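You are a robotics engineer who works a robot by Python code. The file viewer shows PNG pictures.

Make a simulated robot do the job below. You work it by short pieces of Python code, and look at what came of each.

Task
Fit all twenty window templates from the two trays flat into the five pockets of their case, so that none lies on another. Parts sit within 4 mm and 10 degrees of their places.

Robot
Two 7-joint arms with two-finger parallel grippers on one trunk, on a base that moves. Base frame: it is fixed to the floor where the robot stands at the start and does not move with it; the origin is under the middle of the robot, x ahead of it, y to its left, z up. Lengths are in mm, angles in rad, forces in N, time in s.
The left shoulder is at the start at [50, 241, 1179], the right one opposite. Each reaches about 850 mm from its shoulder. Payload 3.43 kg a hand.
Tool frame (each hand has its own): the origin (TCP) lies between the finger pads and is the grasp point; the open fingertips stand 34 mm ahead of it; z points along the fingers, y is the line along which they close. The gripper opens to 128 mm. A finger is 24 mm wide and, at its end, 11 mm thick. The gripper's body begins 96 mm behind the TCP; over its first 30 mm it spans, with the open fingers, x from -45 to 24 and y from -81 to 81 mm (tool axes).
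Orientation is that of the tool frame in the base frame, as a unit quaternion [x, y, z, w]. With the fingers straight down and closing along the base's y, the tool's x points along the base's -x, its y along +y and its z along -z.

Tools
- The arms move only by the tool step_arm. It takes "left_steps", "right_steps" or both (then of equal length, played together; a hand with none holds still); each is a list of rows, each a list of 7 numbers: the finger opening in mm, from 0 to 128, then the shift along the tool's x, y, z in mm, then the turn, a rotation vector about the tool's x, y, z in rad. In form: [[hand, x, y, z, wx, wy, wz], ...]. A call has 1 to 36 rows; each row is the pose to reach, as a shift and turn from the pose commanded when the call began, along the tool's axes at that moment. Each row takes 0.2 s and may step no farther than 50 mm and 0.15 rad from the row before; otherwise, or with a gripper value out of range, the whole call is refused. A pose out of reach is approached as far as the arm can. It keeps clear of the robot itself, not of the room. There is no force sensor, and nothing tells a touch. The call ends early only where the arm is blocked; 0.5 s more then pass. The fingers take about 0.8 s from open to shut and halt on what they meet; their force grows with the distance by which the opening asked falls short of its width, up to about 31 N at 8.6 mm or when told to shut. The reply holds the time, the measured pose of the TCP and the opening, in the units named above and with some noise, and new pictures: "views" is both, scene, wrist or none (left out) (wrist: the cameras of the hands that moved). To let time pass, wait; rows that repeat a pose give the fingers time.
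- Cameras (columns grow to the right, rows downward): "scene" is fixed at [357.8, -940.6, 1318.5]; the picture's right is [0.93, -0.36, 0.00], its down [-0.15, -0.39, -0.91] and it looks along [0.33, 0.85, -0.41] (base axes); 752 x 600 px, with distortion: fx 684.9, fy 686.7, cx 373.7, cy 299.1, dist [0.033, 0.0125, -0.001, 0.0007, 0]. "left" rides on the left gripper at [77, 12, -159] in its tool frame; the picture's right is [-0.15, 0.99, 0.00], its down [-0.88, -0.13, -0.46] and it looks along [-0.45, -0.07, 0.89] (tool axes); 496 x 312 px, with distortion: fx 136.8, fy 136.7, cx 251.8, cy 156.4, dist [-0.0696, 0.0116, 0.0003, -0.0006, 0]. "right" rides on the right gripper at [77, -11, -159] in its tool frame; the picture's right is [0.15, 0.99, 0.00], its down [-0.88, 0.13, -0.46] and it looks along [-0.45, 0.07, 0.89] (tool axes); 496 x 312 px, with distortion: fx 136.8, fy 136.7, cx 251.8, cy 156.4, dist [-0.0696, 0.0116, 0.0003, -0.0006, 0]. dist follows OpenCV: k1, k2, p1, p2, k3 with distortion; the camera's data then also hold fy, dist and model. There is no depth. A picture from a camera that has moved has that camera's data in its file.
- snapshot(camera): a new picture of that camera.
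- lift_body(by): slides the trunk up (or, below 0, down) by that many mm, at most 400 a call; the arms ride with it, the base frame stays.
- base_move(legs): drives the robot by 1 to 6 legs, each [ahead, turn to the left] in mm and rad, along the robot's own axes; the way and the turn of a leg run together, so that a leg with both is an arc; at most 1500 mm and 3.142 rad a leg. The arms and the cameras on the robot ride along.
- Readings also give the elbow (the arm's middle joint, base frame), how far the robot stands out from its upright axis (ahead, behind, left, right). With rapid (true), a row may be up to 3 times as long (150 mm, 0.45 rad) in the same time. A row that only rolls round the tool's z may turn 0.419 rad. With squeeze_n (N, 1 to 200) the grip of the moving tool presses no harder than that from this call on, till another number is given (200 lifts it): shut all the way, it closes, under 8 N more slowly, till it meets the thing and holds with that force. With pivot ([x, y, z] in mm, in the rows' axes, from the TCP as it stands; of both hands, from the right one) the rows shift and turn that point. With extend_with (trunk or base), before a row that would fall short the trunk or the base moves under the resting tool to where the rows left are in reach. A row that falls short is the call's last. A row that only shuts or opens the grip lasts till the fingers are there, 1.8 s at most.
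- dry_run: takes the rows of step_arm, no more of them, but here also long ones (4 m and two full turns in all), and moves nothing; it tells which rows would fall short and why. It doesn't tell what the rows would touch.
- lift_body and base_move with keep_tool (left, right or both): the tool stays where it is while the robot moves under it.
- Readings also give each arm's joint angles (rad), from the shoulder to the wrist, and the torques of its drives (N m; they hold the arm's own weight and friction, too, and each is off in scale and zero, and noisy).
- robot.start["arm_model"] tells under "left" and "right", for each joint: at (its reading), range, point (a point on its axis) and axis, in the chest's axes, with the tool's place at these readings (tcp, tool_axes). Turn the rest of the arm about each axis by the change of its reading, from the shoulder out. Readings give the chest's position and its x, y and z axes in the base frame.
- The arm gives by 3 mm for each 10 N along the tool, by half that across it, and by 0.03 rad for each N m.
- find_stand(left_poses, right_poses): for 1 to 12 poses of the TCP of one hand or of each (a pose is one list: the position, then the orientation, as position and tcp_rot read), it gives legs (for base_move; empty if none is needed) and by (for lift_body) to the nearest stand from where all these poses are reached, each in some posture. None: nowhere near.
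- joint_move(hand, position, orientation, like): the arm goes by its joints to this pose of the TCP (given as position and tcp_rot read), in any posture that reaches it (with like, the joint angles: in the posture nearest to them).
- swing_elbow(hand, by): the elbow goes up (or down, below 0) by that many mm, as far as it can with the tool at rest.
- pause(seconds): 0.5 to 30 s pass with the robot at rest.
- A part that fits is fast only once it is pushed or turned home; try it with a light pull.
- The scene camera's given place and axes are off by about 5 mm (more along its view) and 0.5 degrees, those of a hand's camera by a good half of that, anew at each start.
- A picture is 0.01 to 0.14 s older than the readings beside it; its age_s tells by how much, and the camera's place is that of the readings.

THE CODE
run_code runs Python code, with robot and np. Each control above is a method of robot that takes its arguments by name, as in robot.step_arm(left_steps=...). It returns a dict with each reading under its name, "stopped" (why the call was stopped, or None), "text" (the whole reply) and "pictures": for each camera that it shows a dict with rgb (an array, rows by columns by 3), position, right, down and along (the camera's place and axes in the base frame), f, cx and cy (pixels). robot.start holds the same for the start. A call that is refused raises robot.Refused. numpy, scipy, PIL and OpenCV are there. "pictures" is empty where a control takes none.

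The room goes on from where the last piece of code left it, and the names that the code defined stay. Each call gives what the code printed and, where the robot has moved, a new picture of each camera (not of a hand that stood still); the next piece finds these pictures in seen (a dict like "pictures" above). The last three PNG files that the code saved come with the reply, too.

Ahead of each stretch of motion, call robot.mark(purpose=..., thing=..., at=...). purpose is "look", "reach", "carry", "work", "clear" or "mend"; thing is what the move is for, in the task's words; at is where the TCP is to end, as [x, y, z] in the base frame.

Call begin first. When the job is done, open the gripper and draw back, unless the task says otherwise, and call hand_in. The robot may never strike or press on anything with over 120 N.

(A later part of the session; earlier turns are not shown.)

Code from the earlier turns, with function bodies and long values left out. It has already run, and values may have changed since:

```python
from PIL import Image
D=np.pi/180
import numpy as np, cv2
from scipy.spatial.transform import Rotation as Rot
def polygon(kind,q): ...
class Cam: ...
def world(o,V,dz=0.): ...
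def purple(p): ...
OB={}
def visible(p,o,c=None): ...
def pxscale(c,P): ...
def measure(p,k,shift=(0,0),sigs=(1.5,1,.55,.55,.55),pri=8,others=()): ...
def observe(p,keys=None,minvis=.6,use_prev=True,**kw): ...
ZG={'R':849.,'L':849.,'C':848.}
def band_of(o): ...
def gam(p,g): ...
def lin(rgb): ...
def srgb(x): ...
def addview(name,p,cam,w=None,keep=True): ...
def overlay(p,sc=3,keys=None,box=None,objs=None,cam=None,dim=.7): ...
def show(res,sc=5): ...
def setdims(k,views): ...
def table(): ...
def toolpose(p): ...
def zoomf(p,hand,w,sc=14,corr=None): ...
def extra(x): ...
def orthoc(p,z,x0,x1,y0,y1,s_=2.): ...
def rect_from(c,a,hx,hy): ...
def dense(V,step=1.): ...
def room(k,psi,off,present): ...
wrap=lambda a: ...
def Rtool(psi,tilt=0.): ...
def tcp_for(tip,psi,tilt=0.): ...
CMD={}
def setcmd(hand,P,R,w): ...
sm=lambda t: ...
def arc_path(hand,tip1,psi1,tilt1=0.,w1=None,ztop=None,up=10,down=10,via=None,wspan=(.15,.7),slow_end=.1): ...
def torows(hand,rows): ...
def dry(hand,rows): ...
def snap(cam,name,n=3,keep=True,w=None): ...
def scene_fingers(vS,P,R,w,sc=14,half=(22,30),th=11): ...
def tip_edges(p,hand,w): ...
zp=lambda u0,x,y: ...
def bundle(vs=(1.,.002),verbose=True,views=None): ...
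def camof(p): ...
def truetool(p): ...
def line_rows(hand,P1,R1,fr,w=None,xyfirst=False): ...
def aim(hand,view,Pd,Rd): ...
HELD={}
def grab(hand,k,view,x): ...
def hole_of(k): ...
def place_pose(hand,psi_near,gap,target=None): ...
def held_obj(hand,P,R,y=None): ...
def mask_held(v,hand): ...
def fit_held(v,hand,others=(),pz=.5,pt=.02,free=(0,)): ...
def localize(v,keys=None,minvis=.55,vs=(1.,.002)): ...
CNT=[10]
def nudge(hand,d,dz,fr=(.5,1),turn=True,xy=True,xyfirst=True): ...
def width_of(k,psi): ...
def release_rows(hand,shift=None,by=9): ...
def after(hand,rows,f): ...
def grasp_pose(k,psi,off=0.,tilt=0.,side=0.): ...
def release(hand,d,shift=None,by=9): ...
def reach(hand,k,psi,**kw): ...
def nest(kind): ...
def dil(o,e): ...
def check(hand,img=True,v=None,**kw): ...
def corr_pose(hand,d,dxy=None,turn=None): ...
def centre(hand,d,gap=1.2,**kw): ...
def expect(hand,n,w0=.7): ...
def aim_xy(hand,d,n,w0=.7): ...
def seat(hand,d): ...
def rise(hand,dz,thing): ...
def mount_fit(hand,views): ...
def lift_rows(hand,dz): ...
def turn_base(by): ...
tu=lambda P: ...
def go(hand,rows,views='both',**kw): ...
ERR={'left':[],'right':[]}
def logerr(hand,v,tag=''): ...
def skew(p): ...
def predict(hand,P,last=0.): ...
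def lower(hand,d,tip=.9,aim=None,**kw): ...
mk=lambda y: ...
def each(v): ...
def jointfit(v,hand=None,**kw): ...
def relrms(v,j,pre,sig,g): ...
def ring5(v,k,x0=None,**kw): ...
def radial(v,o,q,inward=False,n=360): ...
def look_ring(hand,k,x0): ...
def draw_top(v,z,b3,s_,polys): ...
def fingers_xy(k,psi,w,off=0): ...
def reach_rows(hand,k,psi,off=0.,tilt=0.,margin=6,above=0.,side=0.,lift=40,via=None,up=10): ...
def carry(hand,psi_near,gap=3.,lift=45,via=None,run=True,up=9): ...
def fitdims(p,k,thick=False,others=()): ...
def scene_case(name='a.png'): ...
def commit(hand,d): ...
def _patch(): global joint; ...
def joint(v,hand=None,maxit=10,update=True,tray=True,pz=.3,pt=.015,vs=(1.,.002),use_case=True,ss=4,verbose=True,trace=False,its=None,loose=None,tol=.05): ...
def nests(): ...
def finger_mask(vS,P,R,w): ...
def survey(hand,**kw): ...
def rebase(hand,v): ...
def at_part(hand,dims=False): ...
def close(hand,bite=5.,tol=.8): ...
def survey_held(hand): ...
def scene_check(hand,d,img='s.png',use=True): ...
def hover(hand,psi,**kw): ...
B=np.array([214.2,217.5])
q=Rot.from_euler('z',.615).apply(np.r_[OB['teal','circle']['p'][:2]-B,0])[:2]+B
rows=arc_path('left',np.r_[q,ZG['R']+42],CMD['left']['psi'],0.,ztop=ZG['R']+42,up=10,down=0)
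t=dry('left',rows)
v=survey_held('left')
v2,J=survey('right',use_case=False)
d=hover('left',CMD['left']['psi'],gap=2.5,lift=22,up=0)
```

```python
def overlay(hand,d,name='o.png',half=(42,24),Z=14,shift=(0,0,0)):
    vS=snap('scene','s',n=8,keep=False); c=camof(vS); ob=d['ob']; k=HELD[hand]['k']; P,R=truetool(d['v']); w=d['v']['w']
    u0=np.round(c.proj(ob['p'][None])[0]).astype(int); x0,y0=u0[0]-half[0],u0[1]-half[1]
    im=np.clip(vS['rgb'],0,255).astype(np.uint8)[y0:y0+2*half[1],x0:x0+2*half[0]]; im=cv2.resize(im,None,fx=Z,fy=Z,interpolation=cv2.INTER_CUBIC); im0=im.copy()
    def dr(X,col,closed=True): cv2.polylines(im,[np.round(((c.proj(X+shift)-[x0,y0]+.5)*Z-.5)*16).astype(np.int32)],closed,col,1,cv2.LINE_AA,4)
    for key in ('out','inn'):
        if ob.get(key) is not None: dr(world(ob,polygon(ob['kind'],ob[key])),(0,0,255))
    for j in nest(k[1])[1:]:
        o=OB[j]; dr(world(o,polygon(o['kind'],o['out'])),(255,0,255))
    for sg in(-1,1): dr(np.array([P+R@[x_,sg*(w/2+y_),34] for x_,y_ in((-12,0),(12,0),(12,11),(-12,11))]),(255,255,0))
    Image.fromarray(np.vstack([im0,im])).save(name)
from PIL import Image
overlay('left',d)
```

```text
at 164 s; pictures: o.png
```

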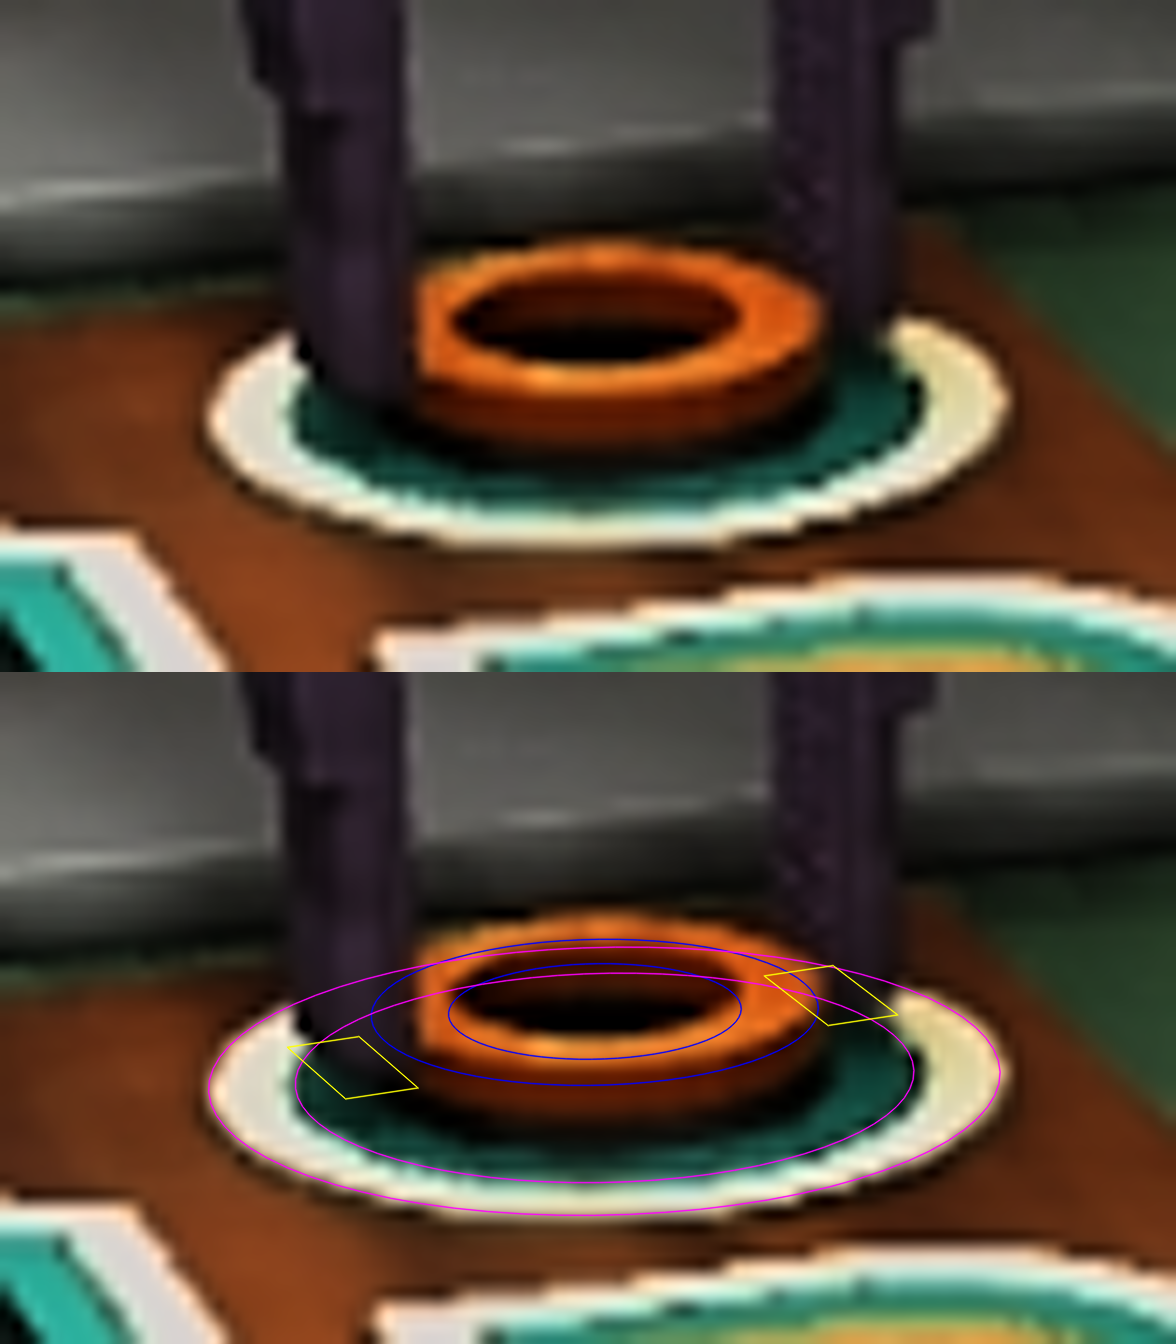

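```python
def apply_scene(hand,d,y3,lat=0.):
    P,R=truetool(d['v']); rv=d['ob']['p']-camof(d['v']).C; rv/=-rv[2]; dl=y3*rv
    d['d']=d['d']-dl[:2]; d['dp']=d['dp']-dl[:2]; d['gap']+=dl[2]; d['ob']['p']=d['ob']['p']+dl; HELD[hand]['p']=HELD[hand]['p']+R.T@dl
    print('  -> to hole',d['d'].round(2),'bottom',round(d['gap'],2))
apply_scene('left',d,-2.4)
print(predict('left',CMD['left']['P'],last=.3), ERR['left'][-1][1])
d=lower('left',d,tip=.1,dxy=np.array([1.1,-.1])); _=scene_check('left',d,use=False)
```

```text
-> to hole [1.49 0.06] bottom 5.12
[-0.83688313 -0.33554244  0.06555103] [-1.2517838  -0.51719136  0.10200846]
  shift [ 1.1 -0.1  0. ] -6.9
t 165.2 rows 3 w 63.5 stopped None | tcp [765.9 306.6 889.5] err [-0.89 -0.07  0.07] rot err [-0.4  5.   0.6] read-cam [ 1.7 -0.7  1.1]
  q [1.379, 0.82, -1.473, 1.604, 1.442, -1.534, -0.421] elbow [612.5, 563.2, 1138.7] chest [215.3, 216.8, 1182.0]
  torques [18.78, 1.31, 4.32, 0.59, -0.27, 0.08, 0.06]
  L77: 3 groups adj [ 1.  -0.1  1.3  0.6  0.4  0.1] sd [0.11 0.08 0.08] its 10 last 0.14 moved {'case': [-0.49, 0.87, 1.04]}
  to hole [-0.6  0.7] (pocket [-0.95 -1.02]) turn 0.0 mrad; bottom -3.47 over rim; tips -1.26; part tilt [-20.  15.] slip [-0.259 -0.054  0.315  0.     0.03  -0.048] [15s]
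  true-cmd [ 0.13 -0.57 -1.24] [0.1 4.6 0.7]
  scene: nest [ 0.25 -0.4 ] held lateral -0.03 lower by -1.16 sd [0.12 0.04] n 1004.0
at 165 s; pictures: scene, left, h.png, s.png
```

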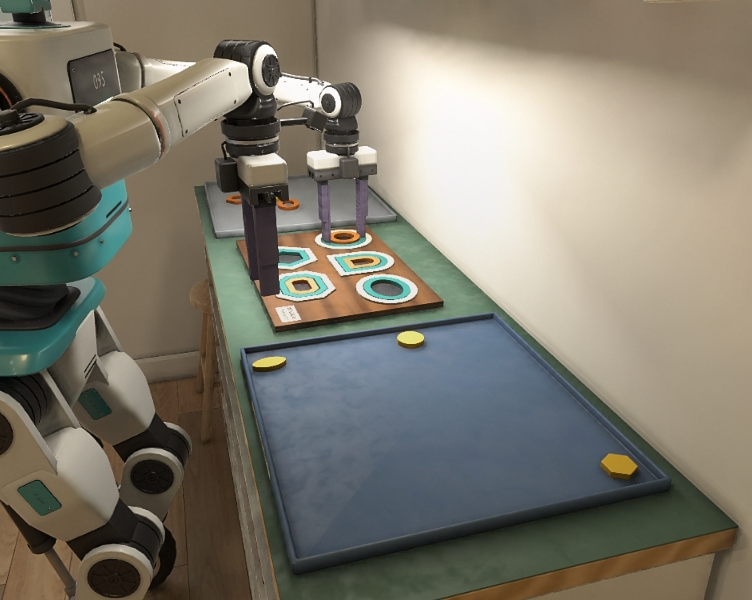

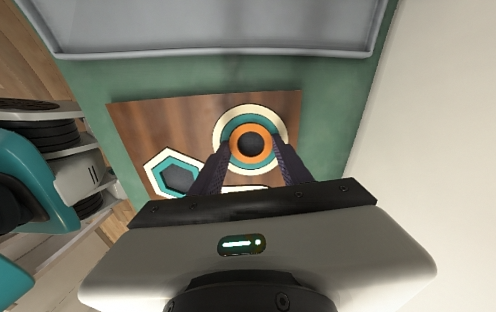

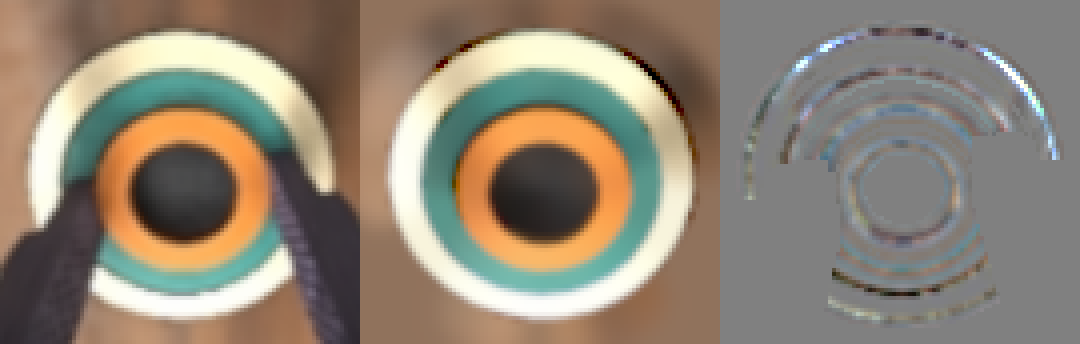

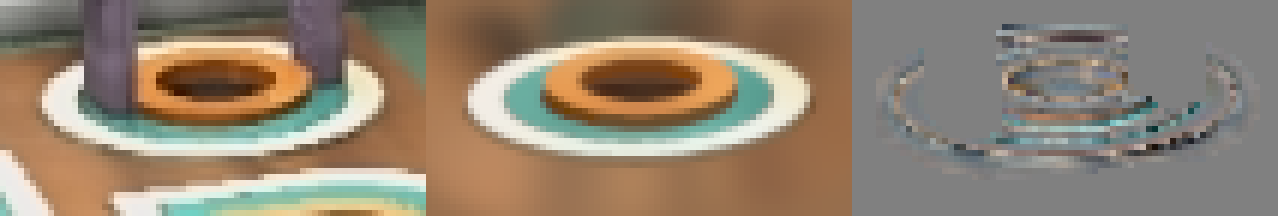

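```python
apply_scene('left',d,-1.1)
release('left',d,by=8); scene_case()
pres=[k for k,o in OB.items() if o.get('grp') in('R','L') and not o.get('held')]
a=OB['orange','oval']['a']/D; print(a); print(np.round(room(('orange','oval'),(a-180)*D,0,pres),1))
a=OB['orange','hex']['a']/D; print(a)
for ps in (a,a-60,a-120): print(ps,np.round(room(('orange','hex'),ps*D,0,pres),1))
```

```text
-> to hole [-0.65  0.25] bottom -2.37
t 166.0 rows 1 w 71.3 stopped None
  q [1.379, 0.822, -1.473, 1.606, 1.44, -1.534, -0.421] elbow [616.5, 562.6, 1140.7] chest [215.4, 216.9, 1182.0]
  torques [18.48, 0.46, 4.43, 0.43, 0.07, -0.14, 0.04]
78.87239848740622
[50.8 99.  99. ]
5.048485195107118
5.048485195107118 [56.5 68.7 99. ]
-54.95151480489288 [56.5 99.  50.1]
-114.95151480489288 [56.5 45.1 40. ]
at 166 s; pictures: scene, left, a.png
```

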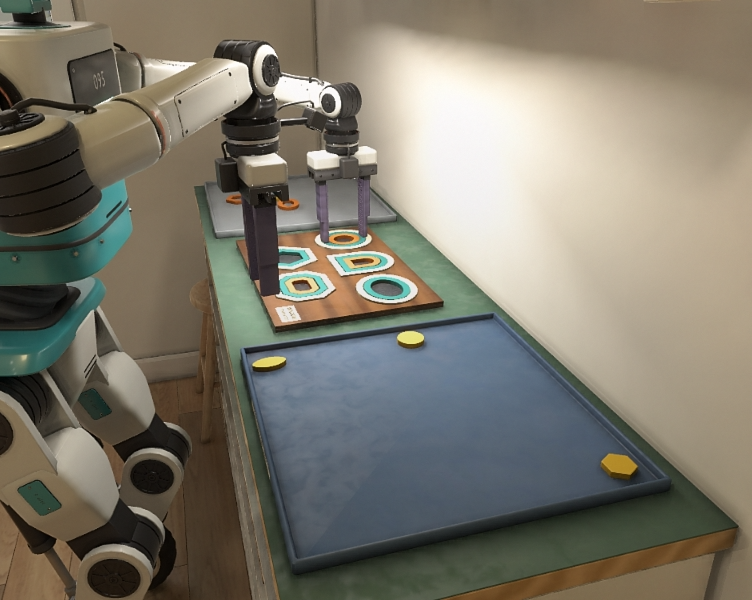

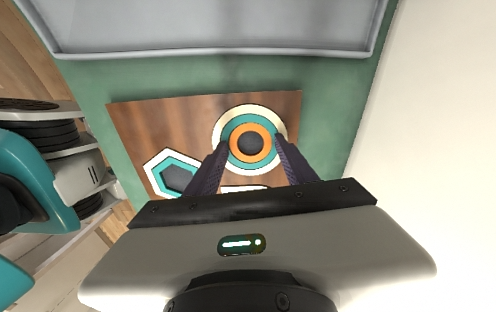

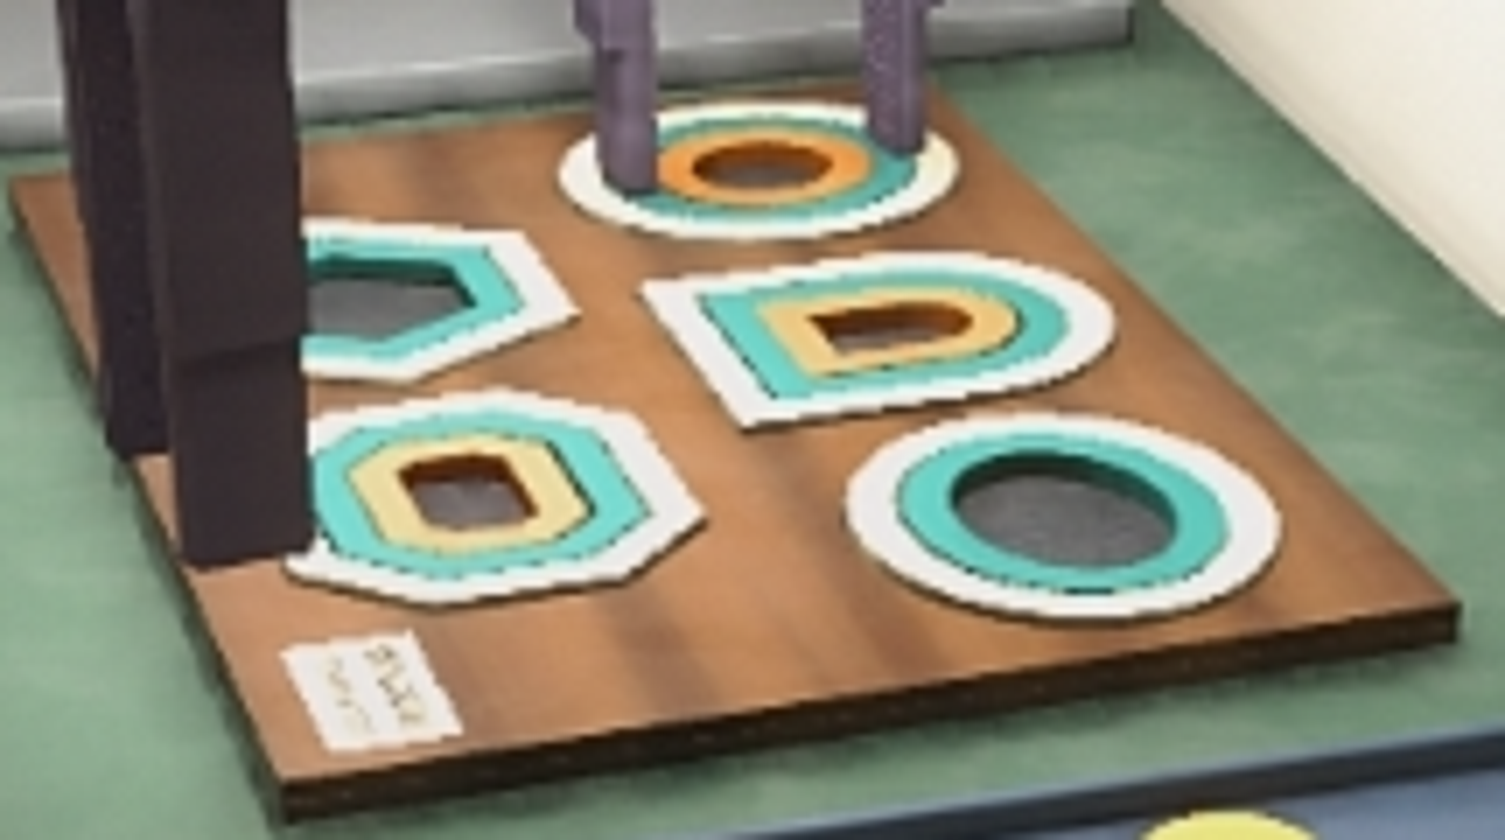

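```python
DEPTH=3.0
print(grasp_pose(('orange','oval'),-101*D,0,0,0)[0])
v=reach('left',('orange','oval'),OB['orange','oval']['a']-180*D)
```

```text
[727.73725499 598.6707055  884.45875785]
t 168.9 rows 12 w 62.4 stopped None | tcp [727.6 598.  885.3] err [-0.57 -1.04  0.6 ] rot err [-1.7  5.6 -2.5] read-cam [ 1.2 -0.1  0.3]
  q [1.236, 1.55, -1.415, 1.709, 1.541, -1.396, -1.29] elbow [455.9, 714.7, 1176.7] chest [215.4, 216.9, 1182.0]
  torques [9.34, 3.3, 4.29, -0.29, -0.01, -0.09, 0.03]
  L78: 4 groups adj [ 0.3 -0.  -0.7 -0.8  0.7  4.4] sd [0.16 0.21 0.16] its 7 last 0.12 moved {('yellow', 'arch'): [0.18, -0.55, -0.43]}
  true-cmd [-0.1  -1.    1.26] [-3.4  3.4 -6.1]
  size [36.18 25.4  25.4 ] 10.96 -> [36.34 25.17] 11.18 at [-0.08 -0.08]
  to grasp (tool axes) [ 0.75 -0.34  1.47] rot [ 3.4 -3.4  6.1]
at 169 s; pictures: scene, left, g.png
```

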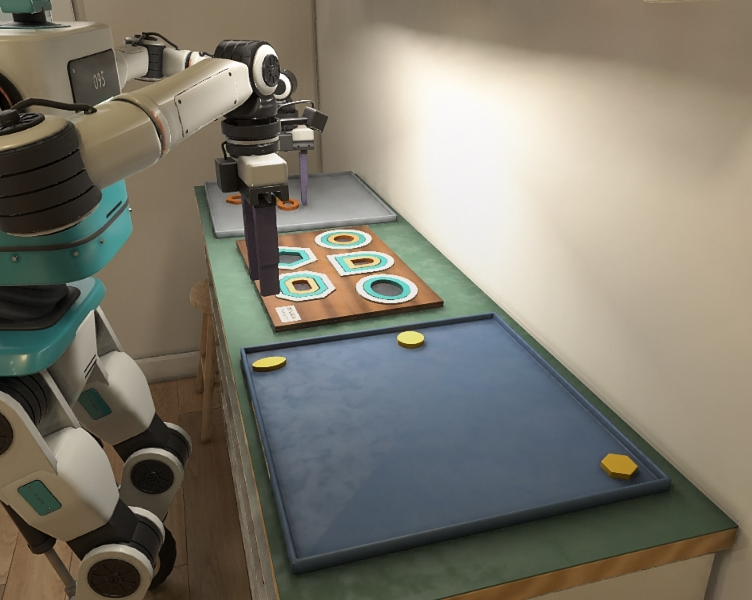

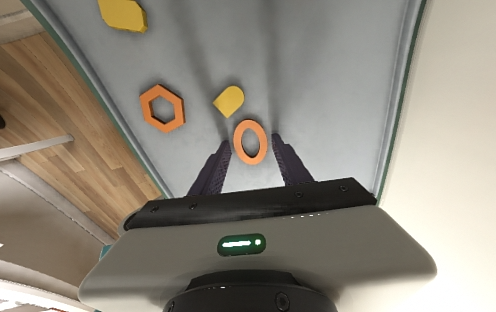

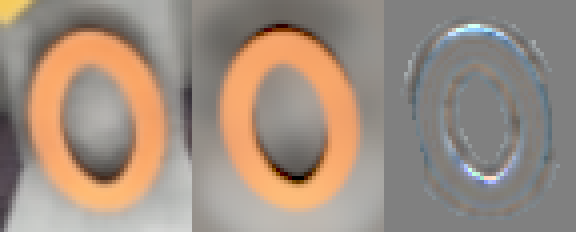

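```python
v=close('left')
```

```text
t 169.6 rows 2 w 49.6 stopped None | tcp [727.1 600.1 884.5] err [-0.93  0.45  1.02] rot err [-0.6  3.  -4.2] read-cam [ 1.3 -0.9  1.1]
  q [1.232, 1.553, -1.417, 1.707, 1.541, -1.391, -1.293] elbow [458.9, 715.3, 1175.5] chest [215.3, 216.8, 1182.0]
  torques [8.76, 3.92, 4.19, 0.18, 0.0, -0.03, 0.06]
  L79: 4 groups adj [ 0.3  0.  -0.2 -1.5  2.7  1.3] sd [0.16 0.22 0.16] its 7 last 0.23 moved {('orange', 'oval'): [0.16, 0.77, 2.51], ('yellow', 'arch'): [0.02, 0.19, 8.04]}
  true-cmd [-0.24  0.02  1.3 ] [-3.   0.6 -4.2]
in hand [ 0.06  0.27 31.34] tips below top 2.66
  width 50.8 read 49.6 part moved [0.16 0.77]
at 170 s; pictures: scene, left
```

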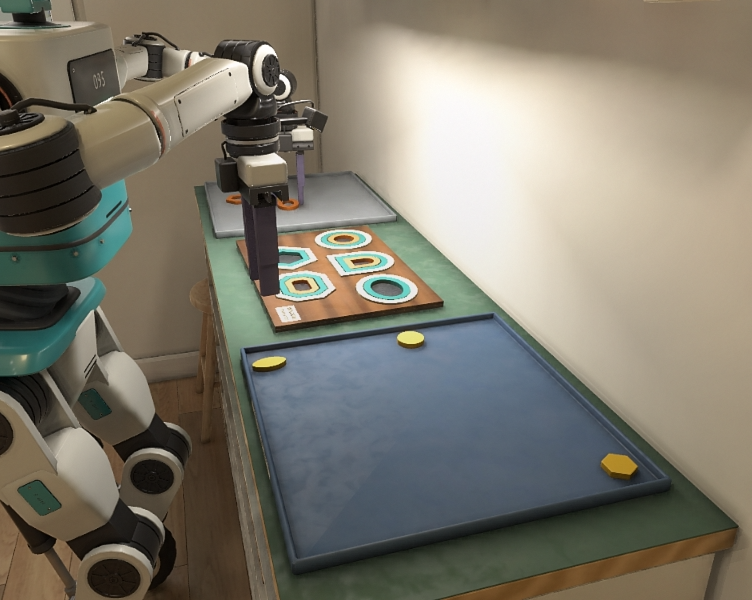

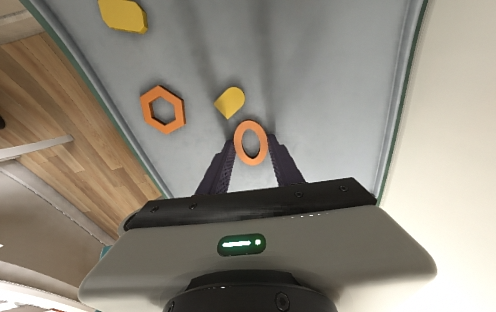

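```python
d=hover('left',-92*D,gap=2.)
```

```text
t 173.5 rows 17 w 49.6 stopped None | tcp [756.   44.7 897. ] err [ 0.49 -0.83  0.88] rot err [ 3.1  0.9 -3.8] read-cam [ 0.6 -1.3  2.3]
  q [1.449, -0.012, -1.497, 0.84, 1.429, -1.546, -0.429] elbow [623.3, 309.4, 1144.6] chest [215.4, 216.9, 1181.8]
  torques [23.47, -0.79, 3.14, 0.45, -0.02, -0.06, 0.02]
  L80: 4 groups adj [ 1.1  0.5 -0.3 -0.4  0.5  0.4] sd [0.06 0.05 0.04] its 10 last 0.08 moved {('cream', 'oval'): [0.09, -0.35, -0.5], ('teal', 'oval'): [-0.01, -0.41, 2.57], ('cream', 'oct'): [-0.1, -0.49, -3.22], ('cream', 'arch'): [0.41, -0.06, 1.84], ('teal', 'arch'): [0.53, 0.16, -5.06], ('orange', 'arch'): [0.43, -0.19, -2.26], 'case': [-0.53, 0.13, -1.66]}
  to hole [-2.14  0.89] (pocket [-3.06 -0.37]) turn 7.7 mrad; bottom 2.60 over rim; tips 8.17; part tilt [17.  0.] slip [-0.392 -0.186  0.669 -0.001  0.011  0.147] [37s]
  true-cmd [ 1.54 -1.4   1.39] [ 2.6  0.4 -4. ]
  scene: nest [0.25 0.57] held lateral -0.13 lower by -1.23 sd [0.05 0.03] n 1652.0
  -> to hole [-2.17  0.56] bottom 3.4
at 173 s; pictures: scene, left, h.png, s.png
```

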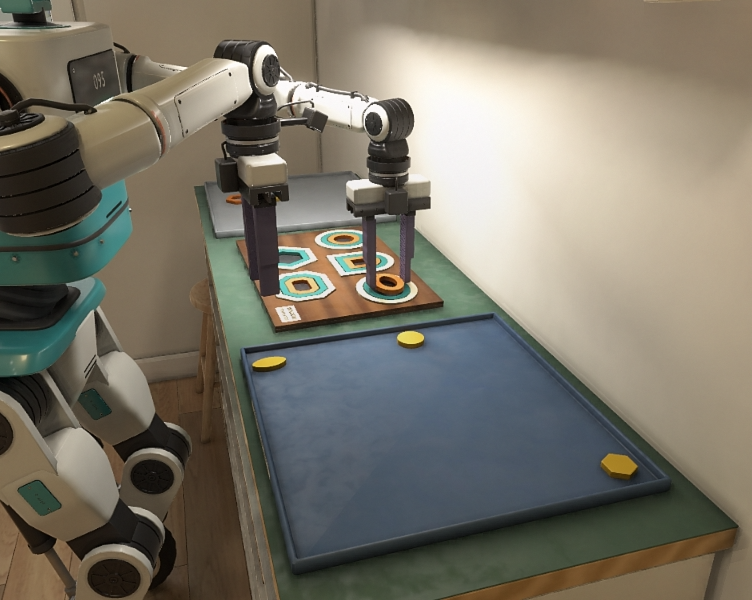

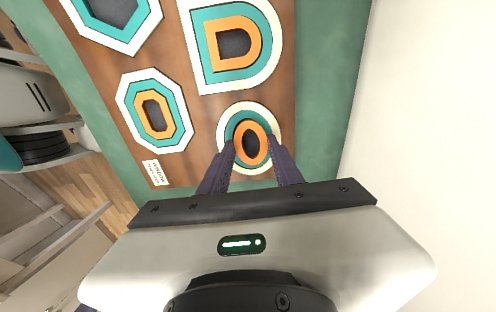

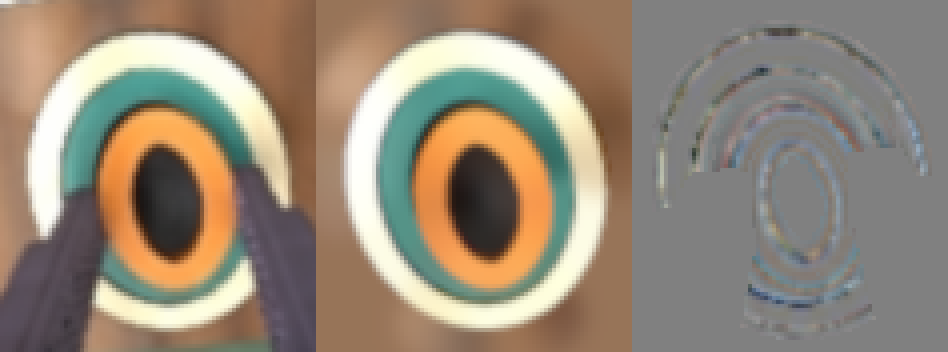

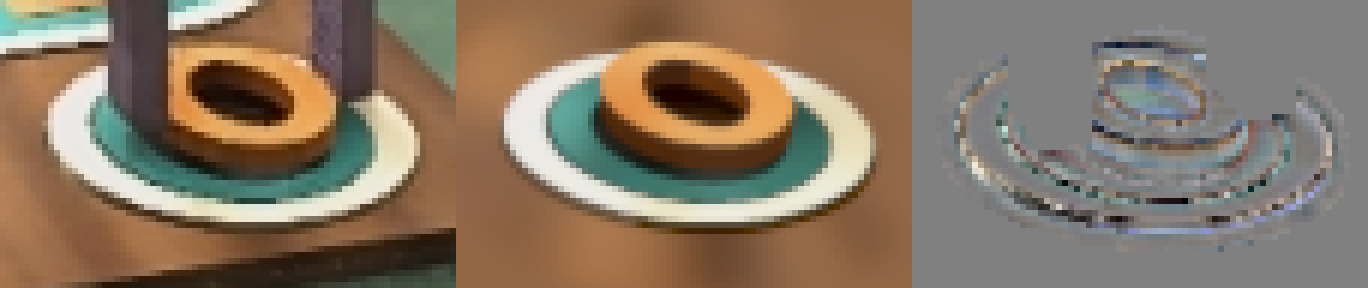

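```python
print(predict('left',CMD['left']['P'],last=.3), ERR['left'][-1][1])
d=lower('left',d,tip=1.0,aim=np.array([-2.2,.35])); _=scene_check('left',d,use=False)
```

```text
[ 1.10445051 -1.15466269  1.14713824] [ 1.54055384 -1.39717477  1.38953995]
  shift [-1.76  0.11  0.  ] -6.93
t 174.4 rows 3 w 49.6 stopped None | tcp [753.8  44.7 891.5] err [ 0.03 -0.92  2.29] rot err [ 2.2  1.5 -1.4] read-cam [ 1.2 -0.  -0.6]
  q [1.436, -0.009, -1.501, 0.853, 1.422, -1.538, -0.421] elbow [622.7, 314.0, 1142.2] chest [215.4, 216.8, 1181.8]
  torques [23.42, -1.22, 2.98, 0.63, 0.05, -0.08, 0.04]
  L81: 4 groups adj [ 0.2 -0.2  0.3  1.1  0.4  1.8] sd [0.06 0.05 0.04] its 10 last 0.05 moved {'case': [-0.51, 0.08, -1.39]}
  to hole [0.75 0.11] (pocket [-0.17 -1.17]) turn 6.9 mrad; bottom -3.19 over rim; tips 1.70; part tilt [26.  0.] slip [-0.282  0.007  0.312  0.001  0.009  0.054] [31s]
  true-cmd [ 0.35 -0.75  1.84] [ 3.   0.2 -2.9]
  scene: nest [0.25 0.51] held lateral -0.14 lower by -0.85 sd [0.06 0.04] n 1538.0
at 174 s; pictures: scene, left, h.png, s.png
```

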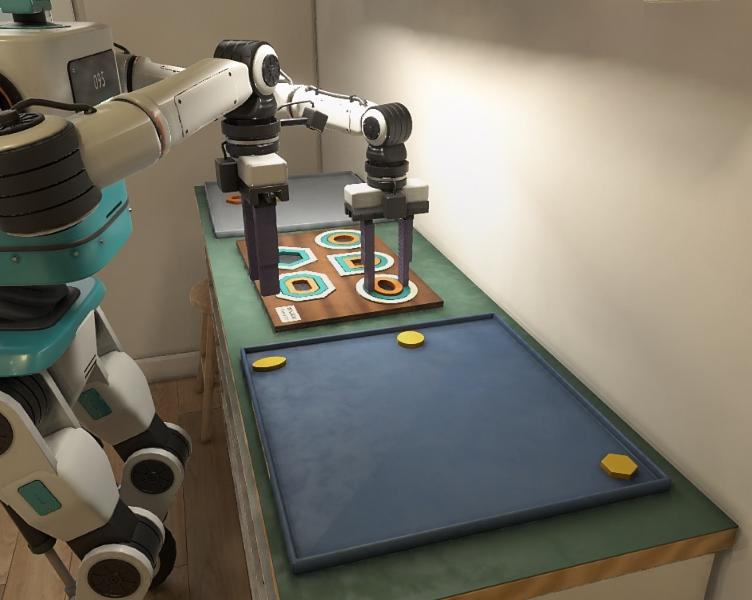

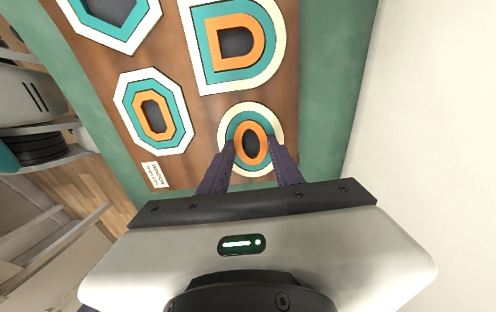

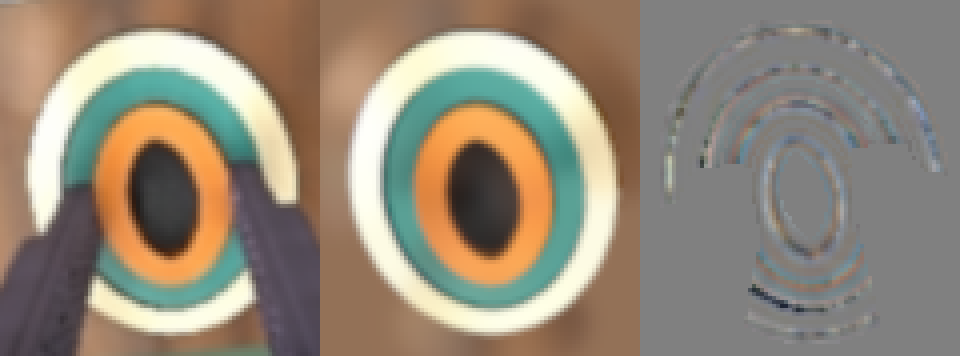

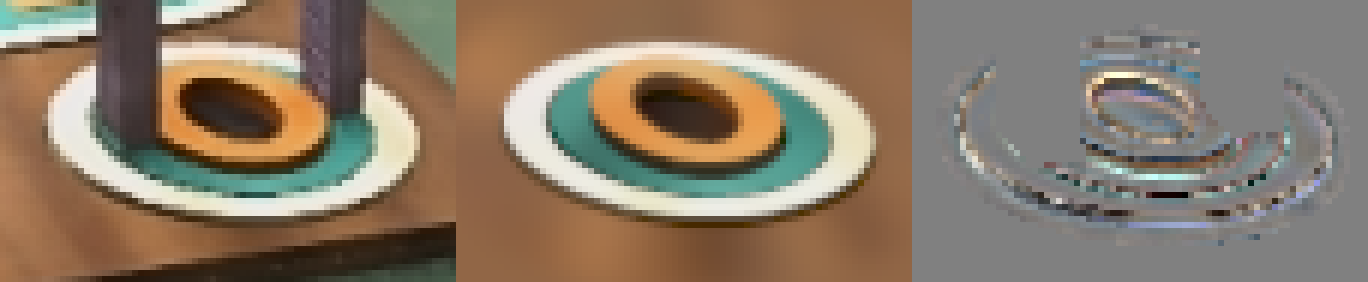

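```python
apply_scene('left',d,-.6)
release('left',d,by=8); scene_case()
```

```text
-> to hole [ 0.7  -0.12] bottom -2.59
t 175.2 rows 1 w 58.0 stopped None
  q [1.436, -0.009, -1.501, 0.853, 1.422, -1.538, -0.421] elbow [622.7, 314.0, 1142.2] chest [215.4, 216.9, 1181.8]
  torques [23.72, -0.67, 3.15, 0.79, 0.0, -0.13, 0.05]
at 175 s; pictures: scene, left, a.png
```

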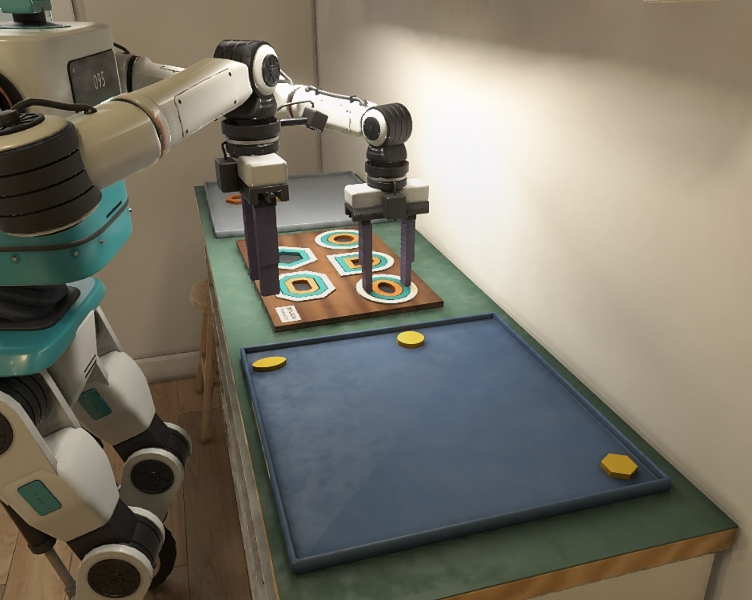

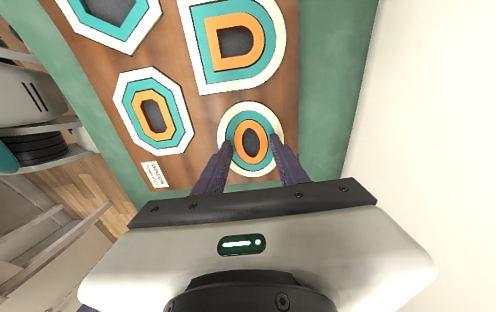

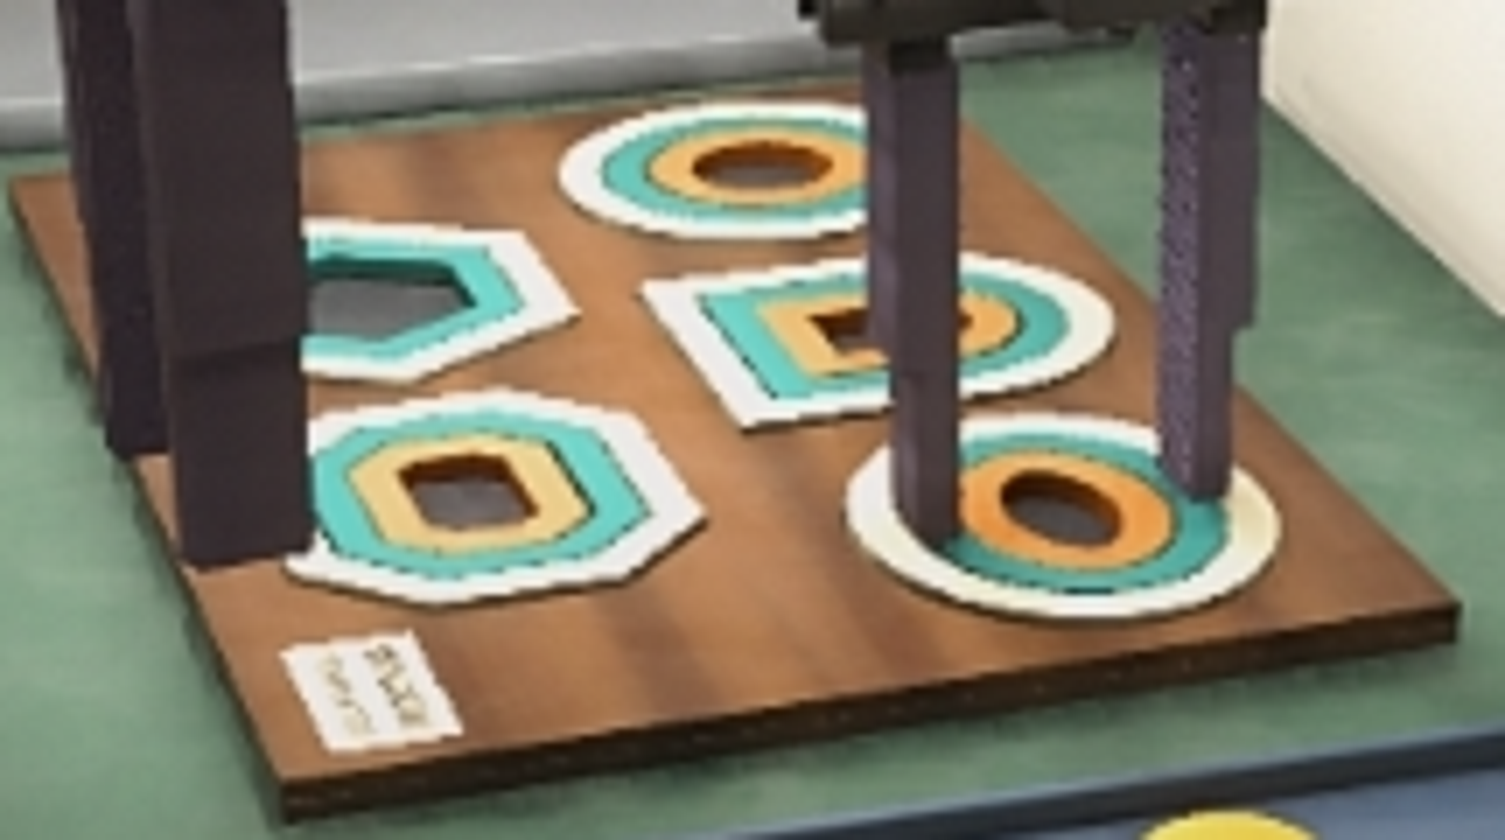

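```python
DEPTH=3.3
v=reach('left',('orange','hex'),OB['orange','hex']['a']-60*D)
```

```text
t 179.7 rows 20 w 68.0 stopped None | tcp [627.1 690.3 885.3] err [-2.04  2.3   2.26] rot err [ 5.6 -2.8 -2.9] read-cam [ 0.7 -2.6  0.3]
  q [1.293, 1.941, -1.585, 1.876, 1.581, -1.279, -0.714] elbow [343.5, 741.3, 1205.4] chest [215.5, 216.9, 1182.2]
  torques [1.62, 3.46, 4.38, -0.14, -0.13, 0.02, 0.07]
  L82: 2 groups adj [ 0.8  1.5  2.2 -1.1 -0.1 -1.1] sd [0.35 0.34 0.34] its 7 last 0.28 moved {}
  true-cmd [-0.21  0.46  1.1 ] [ 4.4 -2.7 -1.9]
  size [28.25] 10.29 -> [28.28] 10.2 at [-0.09 -0.14]
  to grasp (tool axes) [-0.98 -0.3  -0.03] rot [-4.4  2.7  1.9]
at 180 s; pictures: scene, left, g.png
```

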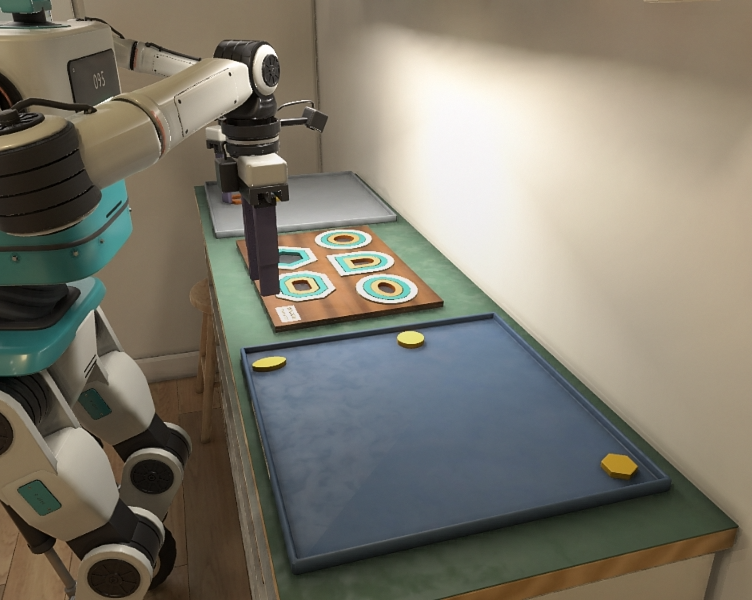

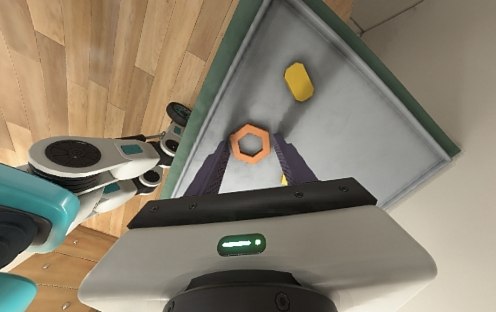

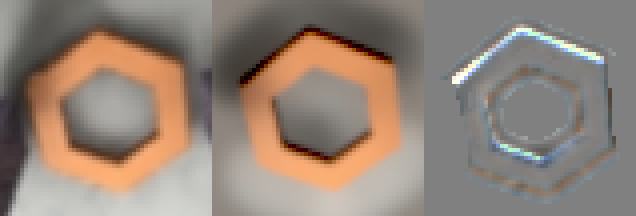

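```python
v=close('left')
```

```text
t 180.4 rows 1 w 57.5 stopped None | tcp [627.6 689.1 886.3] err [-1.53  1.1   3.29] rot err [ 0.2 -1.4  1.9] read-cam [ 0.1 -1.3 -0.6]
  q [1.293, 1.941, -1.585, 1.871, 1.588, -1.281, -0.714] elbow [343.5, 741.3, 1205.4] chest [215.4, 216.9, 1182.2]
  torques [1.88, 3.12, 4.16, -0.31, 0.12, -0.07, 0.03]
  L83: 2 groups adj [-0.1  0.6  1.4  0.9 -1.5  0.2] sd [0.39 0.38 0.36] its 7 last 0.17 moved {('orange', 'hex'): [-0.39, -0.71, 4.56]}
  true-cmd [-1.37  0.02  2.21] [0.5 0.1 1.1]
in hand [-1.66  0.17 31.79] tips below top 2.21
  width 56.7 read 57.5 part moved [-0.39 -0.71]
at 180 s; pictures: scene, left
```

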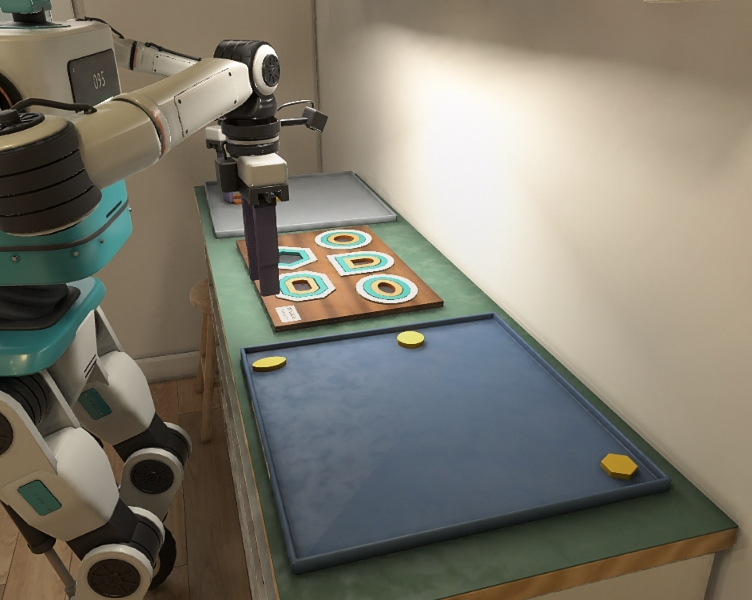

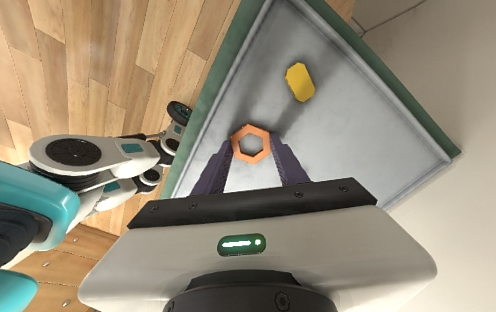

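```python
o=OB['orange','hex']; o['out']=[28.65]; o['inn']=[18.2]; o['held']=False; del HELD['left']
c=CMD['left']; P=c['P']+[0,0,-2.2]+c['R'].apply([-1.,0,0])
robot.mark(purpose='mend',thing='orange hex window template',at=[float(x) for x in P])
go('left',line_rows('left',c['P'],c['R'],[1],w=61.5)+line_rows('left',P,c['R'],[1],w=61.5)+line_rows('left',P,c['R'],[1],w=52.3),views='wrist')
k=('orange','hex'); CNT[0]+=1; v=snap('left','L'+str(CNT[0]),keep=False); o['sd']=np.array([1,1,.03])
joint(v,use_case=False,maxit=7); logerr('left',v); grab('left',k,v,np.r_[o['p'][:2],o['a']]); o['held']=True
```

```text
t 181.5 rows 3 w 57.5 stopped None | tcp [626.8 688.4 883.3] err [-2.88  1.18  2.45] rot err [-2.5 -0.3  1.9] read-cam [ 0.6 -0.5  0.2]
  q [1.292, 1.937, -1.587, 1.869, 1.588, -1.276, -0.714] elbow [346.6, 740.5, 1209.6] chest [215.3, 216.7, 1182.2]
  torques [1.43, 2.32, 3.64, -0.51, 0.15, 0.05, 0.02]
  L84: 2 groups adj [ 0.9  0.8 -0.4 -1.8 -0.4  0.8] sd [0.31 0.36 0.35] its 7 last 0.14 moved {('orange', 'hex'): [0.2, -0.21, -11.3]}
  true-cmd [-1.76  0.84  3.29] [-4.1 -1.1  1.1]
in hand [-1.71  0.12 30.68] tips below top 3.33
at 182 s; pictures: scene
```

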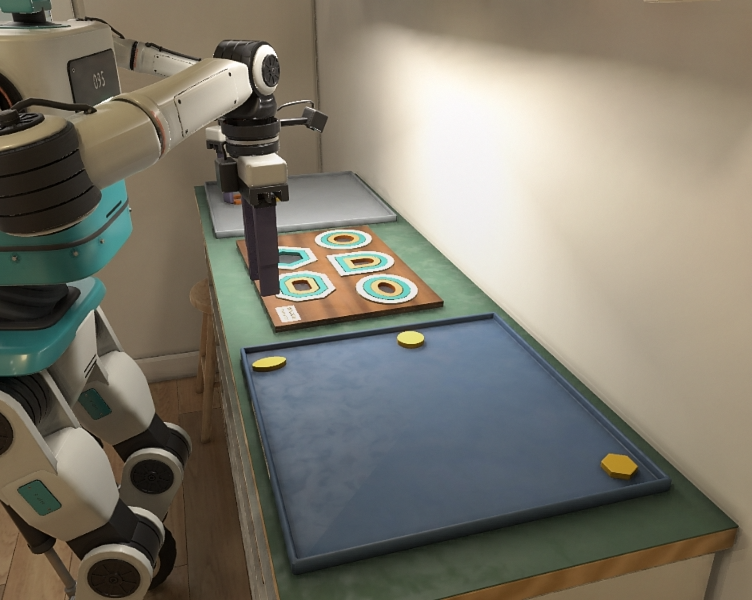

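```python
d=hover('left',-93*D,gap=2.5)
```

```text
t 184.8 rows 15 w 57.5 stopped None | tcp [632.3 251.2 898.1] err [ 1.12 -0.17  2.84] rot err [3.6 4.4 5.1] read-cam [-0.  -1.   0.4]
  q [1.342, 0.773, -1.466, 2.054, 1.405, -1.602, -0.012] elbow [618.2, 549.7, 1128.1] chest [215.4, 216.8, 1181.6]
  torques [16.09, 0.72, 4.12, 1.06, -0.04, 0.0, 0.05]
  L85: 4 groups adj [-0.1 -1.1 -0.8 -0.5 -1.1  2.8] sd [0.07 0.06 0.07] its 10 last 0.15 moved {('teal', 'circle'): [-0.03, -0.81, 0.0], ('orange', 'circle'): [0.33, -0.25, 0.0], ('cream', 'hex'): [-0.44, 0.81, -2.13], ('teal', 'hex'): [-0.66, 0.72, -5.2], ('cream', 'arch'): [-0.39, 0.68, 1.18], ('orange', 'arch'): [-0.27, 0.42, -3.83], 'case': [-0.75, 0.83, -1.21]}
  to hole [-1.75 -0.76] (pocket [-1.53 -0.85]) turn -7.2 mrad; bottom 4.26 over rim; tips 8.87; part tilt [-9.  9.] slip [-0.256 -0.034  0.478 -0.     0.005  0.102] [16s]
  true-cmd [1.09 1.15 3.05] [3.1 4.2 2.2]
  scene: nest [ 0.52 -1.06] held lateral -0.41 lower by -0.31 sd [0.11 0.04] n 1410.0
  -> to hole [-1.67 -0.86] bottom 4.46
at 185 s; pictures: scene, left, h.png, s.png
```

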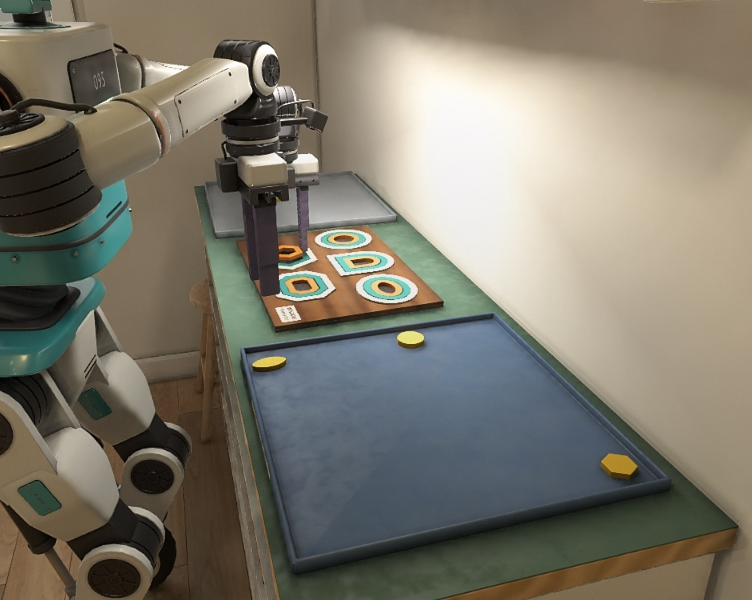

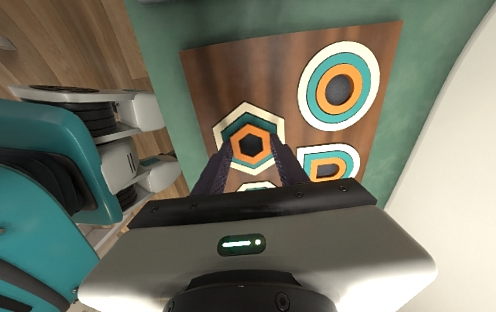

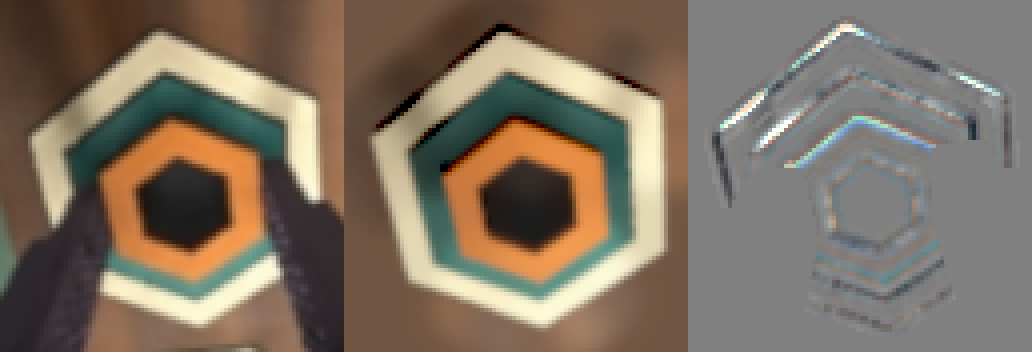

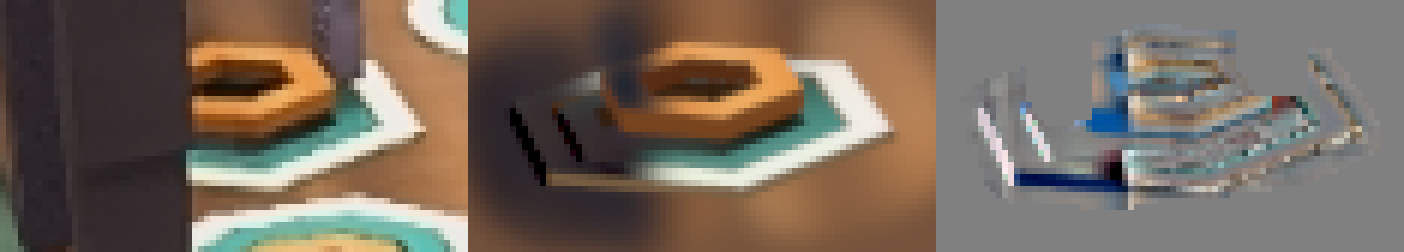

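```python
print(predict('left',CMD['left']['P'],last=.3), ERR['left'][-1][1])
d=lower('left',d,tip=.3,aim=d['d']*.9)
```

```text
[0.6747929  0.61978354 2.35203094] [1.0904993  1.15132436 3.05447386]
  shift [-1.09 -0.24  0.  ] -7.87
t 185.9 rows 3 w 57.5 stopped None | tcp [629.2 250.7 888.4] err [-0.94 -0.43  1.  ] rot err [1.7 0.8 4.7] read-cam [2.  0.6 1.8]
  q [1.326, 0.771, -1.477, 2.056, 1.381, -1.587, -0.007] elbow [617.7, 548.7, 1127.0] chest [215.4, 216.9, 1181.6]
  torques [14.67, 0.24, 3.7, 0.4, 0.11, -0.03, 0.01]
  L86: 4 groups adj [ 0.8 -1.3 -1.1 -0.7  1.   3.5] sd [0.06 0.07 0.06] its 10 last 0.07 moved {('teal', 'circle'): [-0.36, 0.07, 0.0], ('teal', 'hex'): [-0.24, 1.26, -5.09], 'case': [-0.74, 1.11, -0.64]}
  to hole [-0.4   1.05] (pocket [ 0.06 -0.3 ]) turn -11.9 mrad; bottom -5.03 over rim; tips -0.50; part tilt [-9. 21.] slip [-0.096  0.048  0.153 -0.     0.013 -0.009] [17s]
  true-cmd [0.34 0.94 1.44] [ 0.5 -1.5  2.1]
at 186 s; pictures: scene, left, h.png
```

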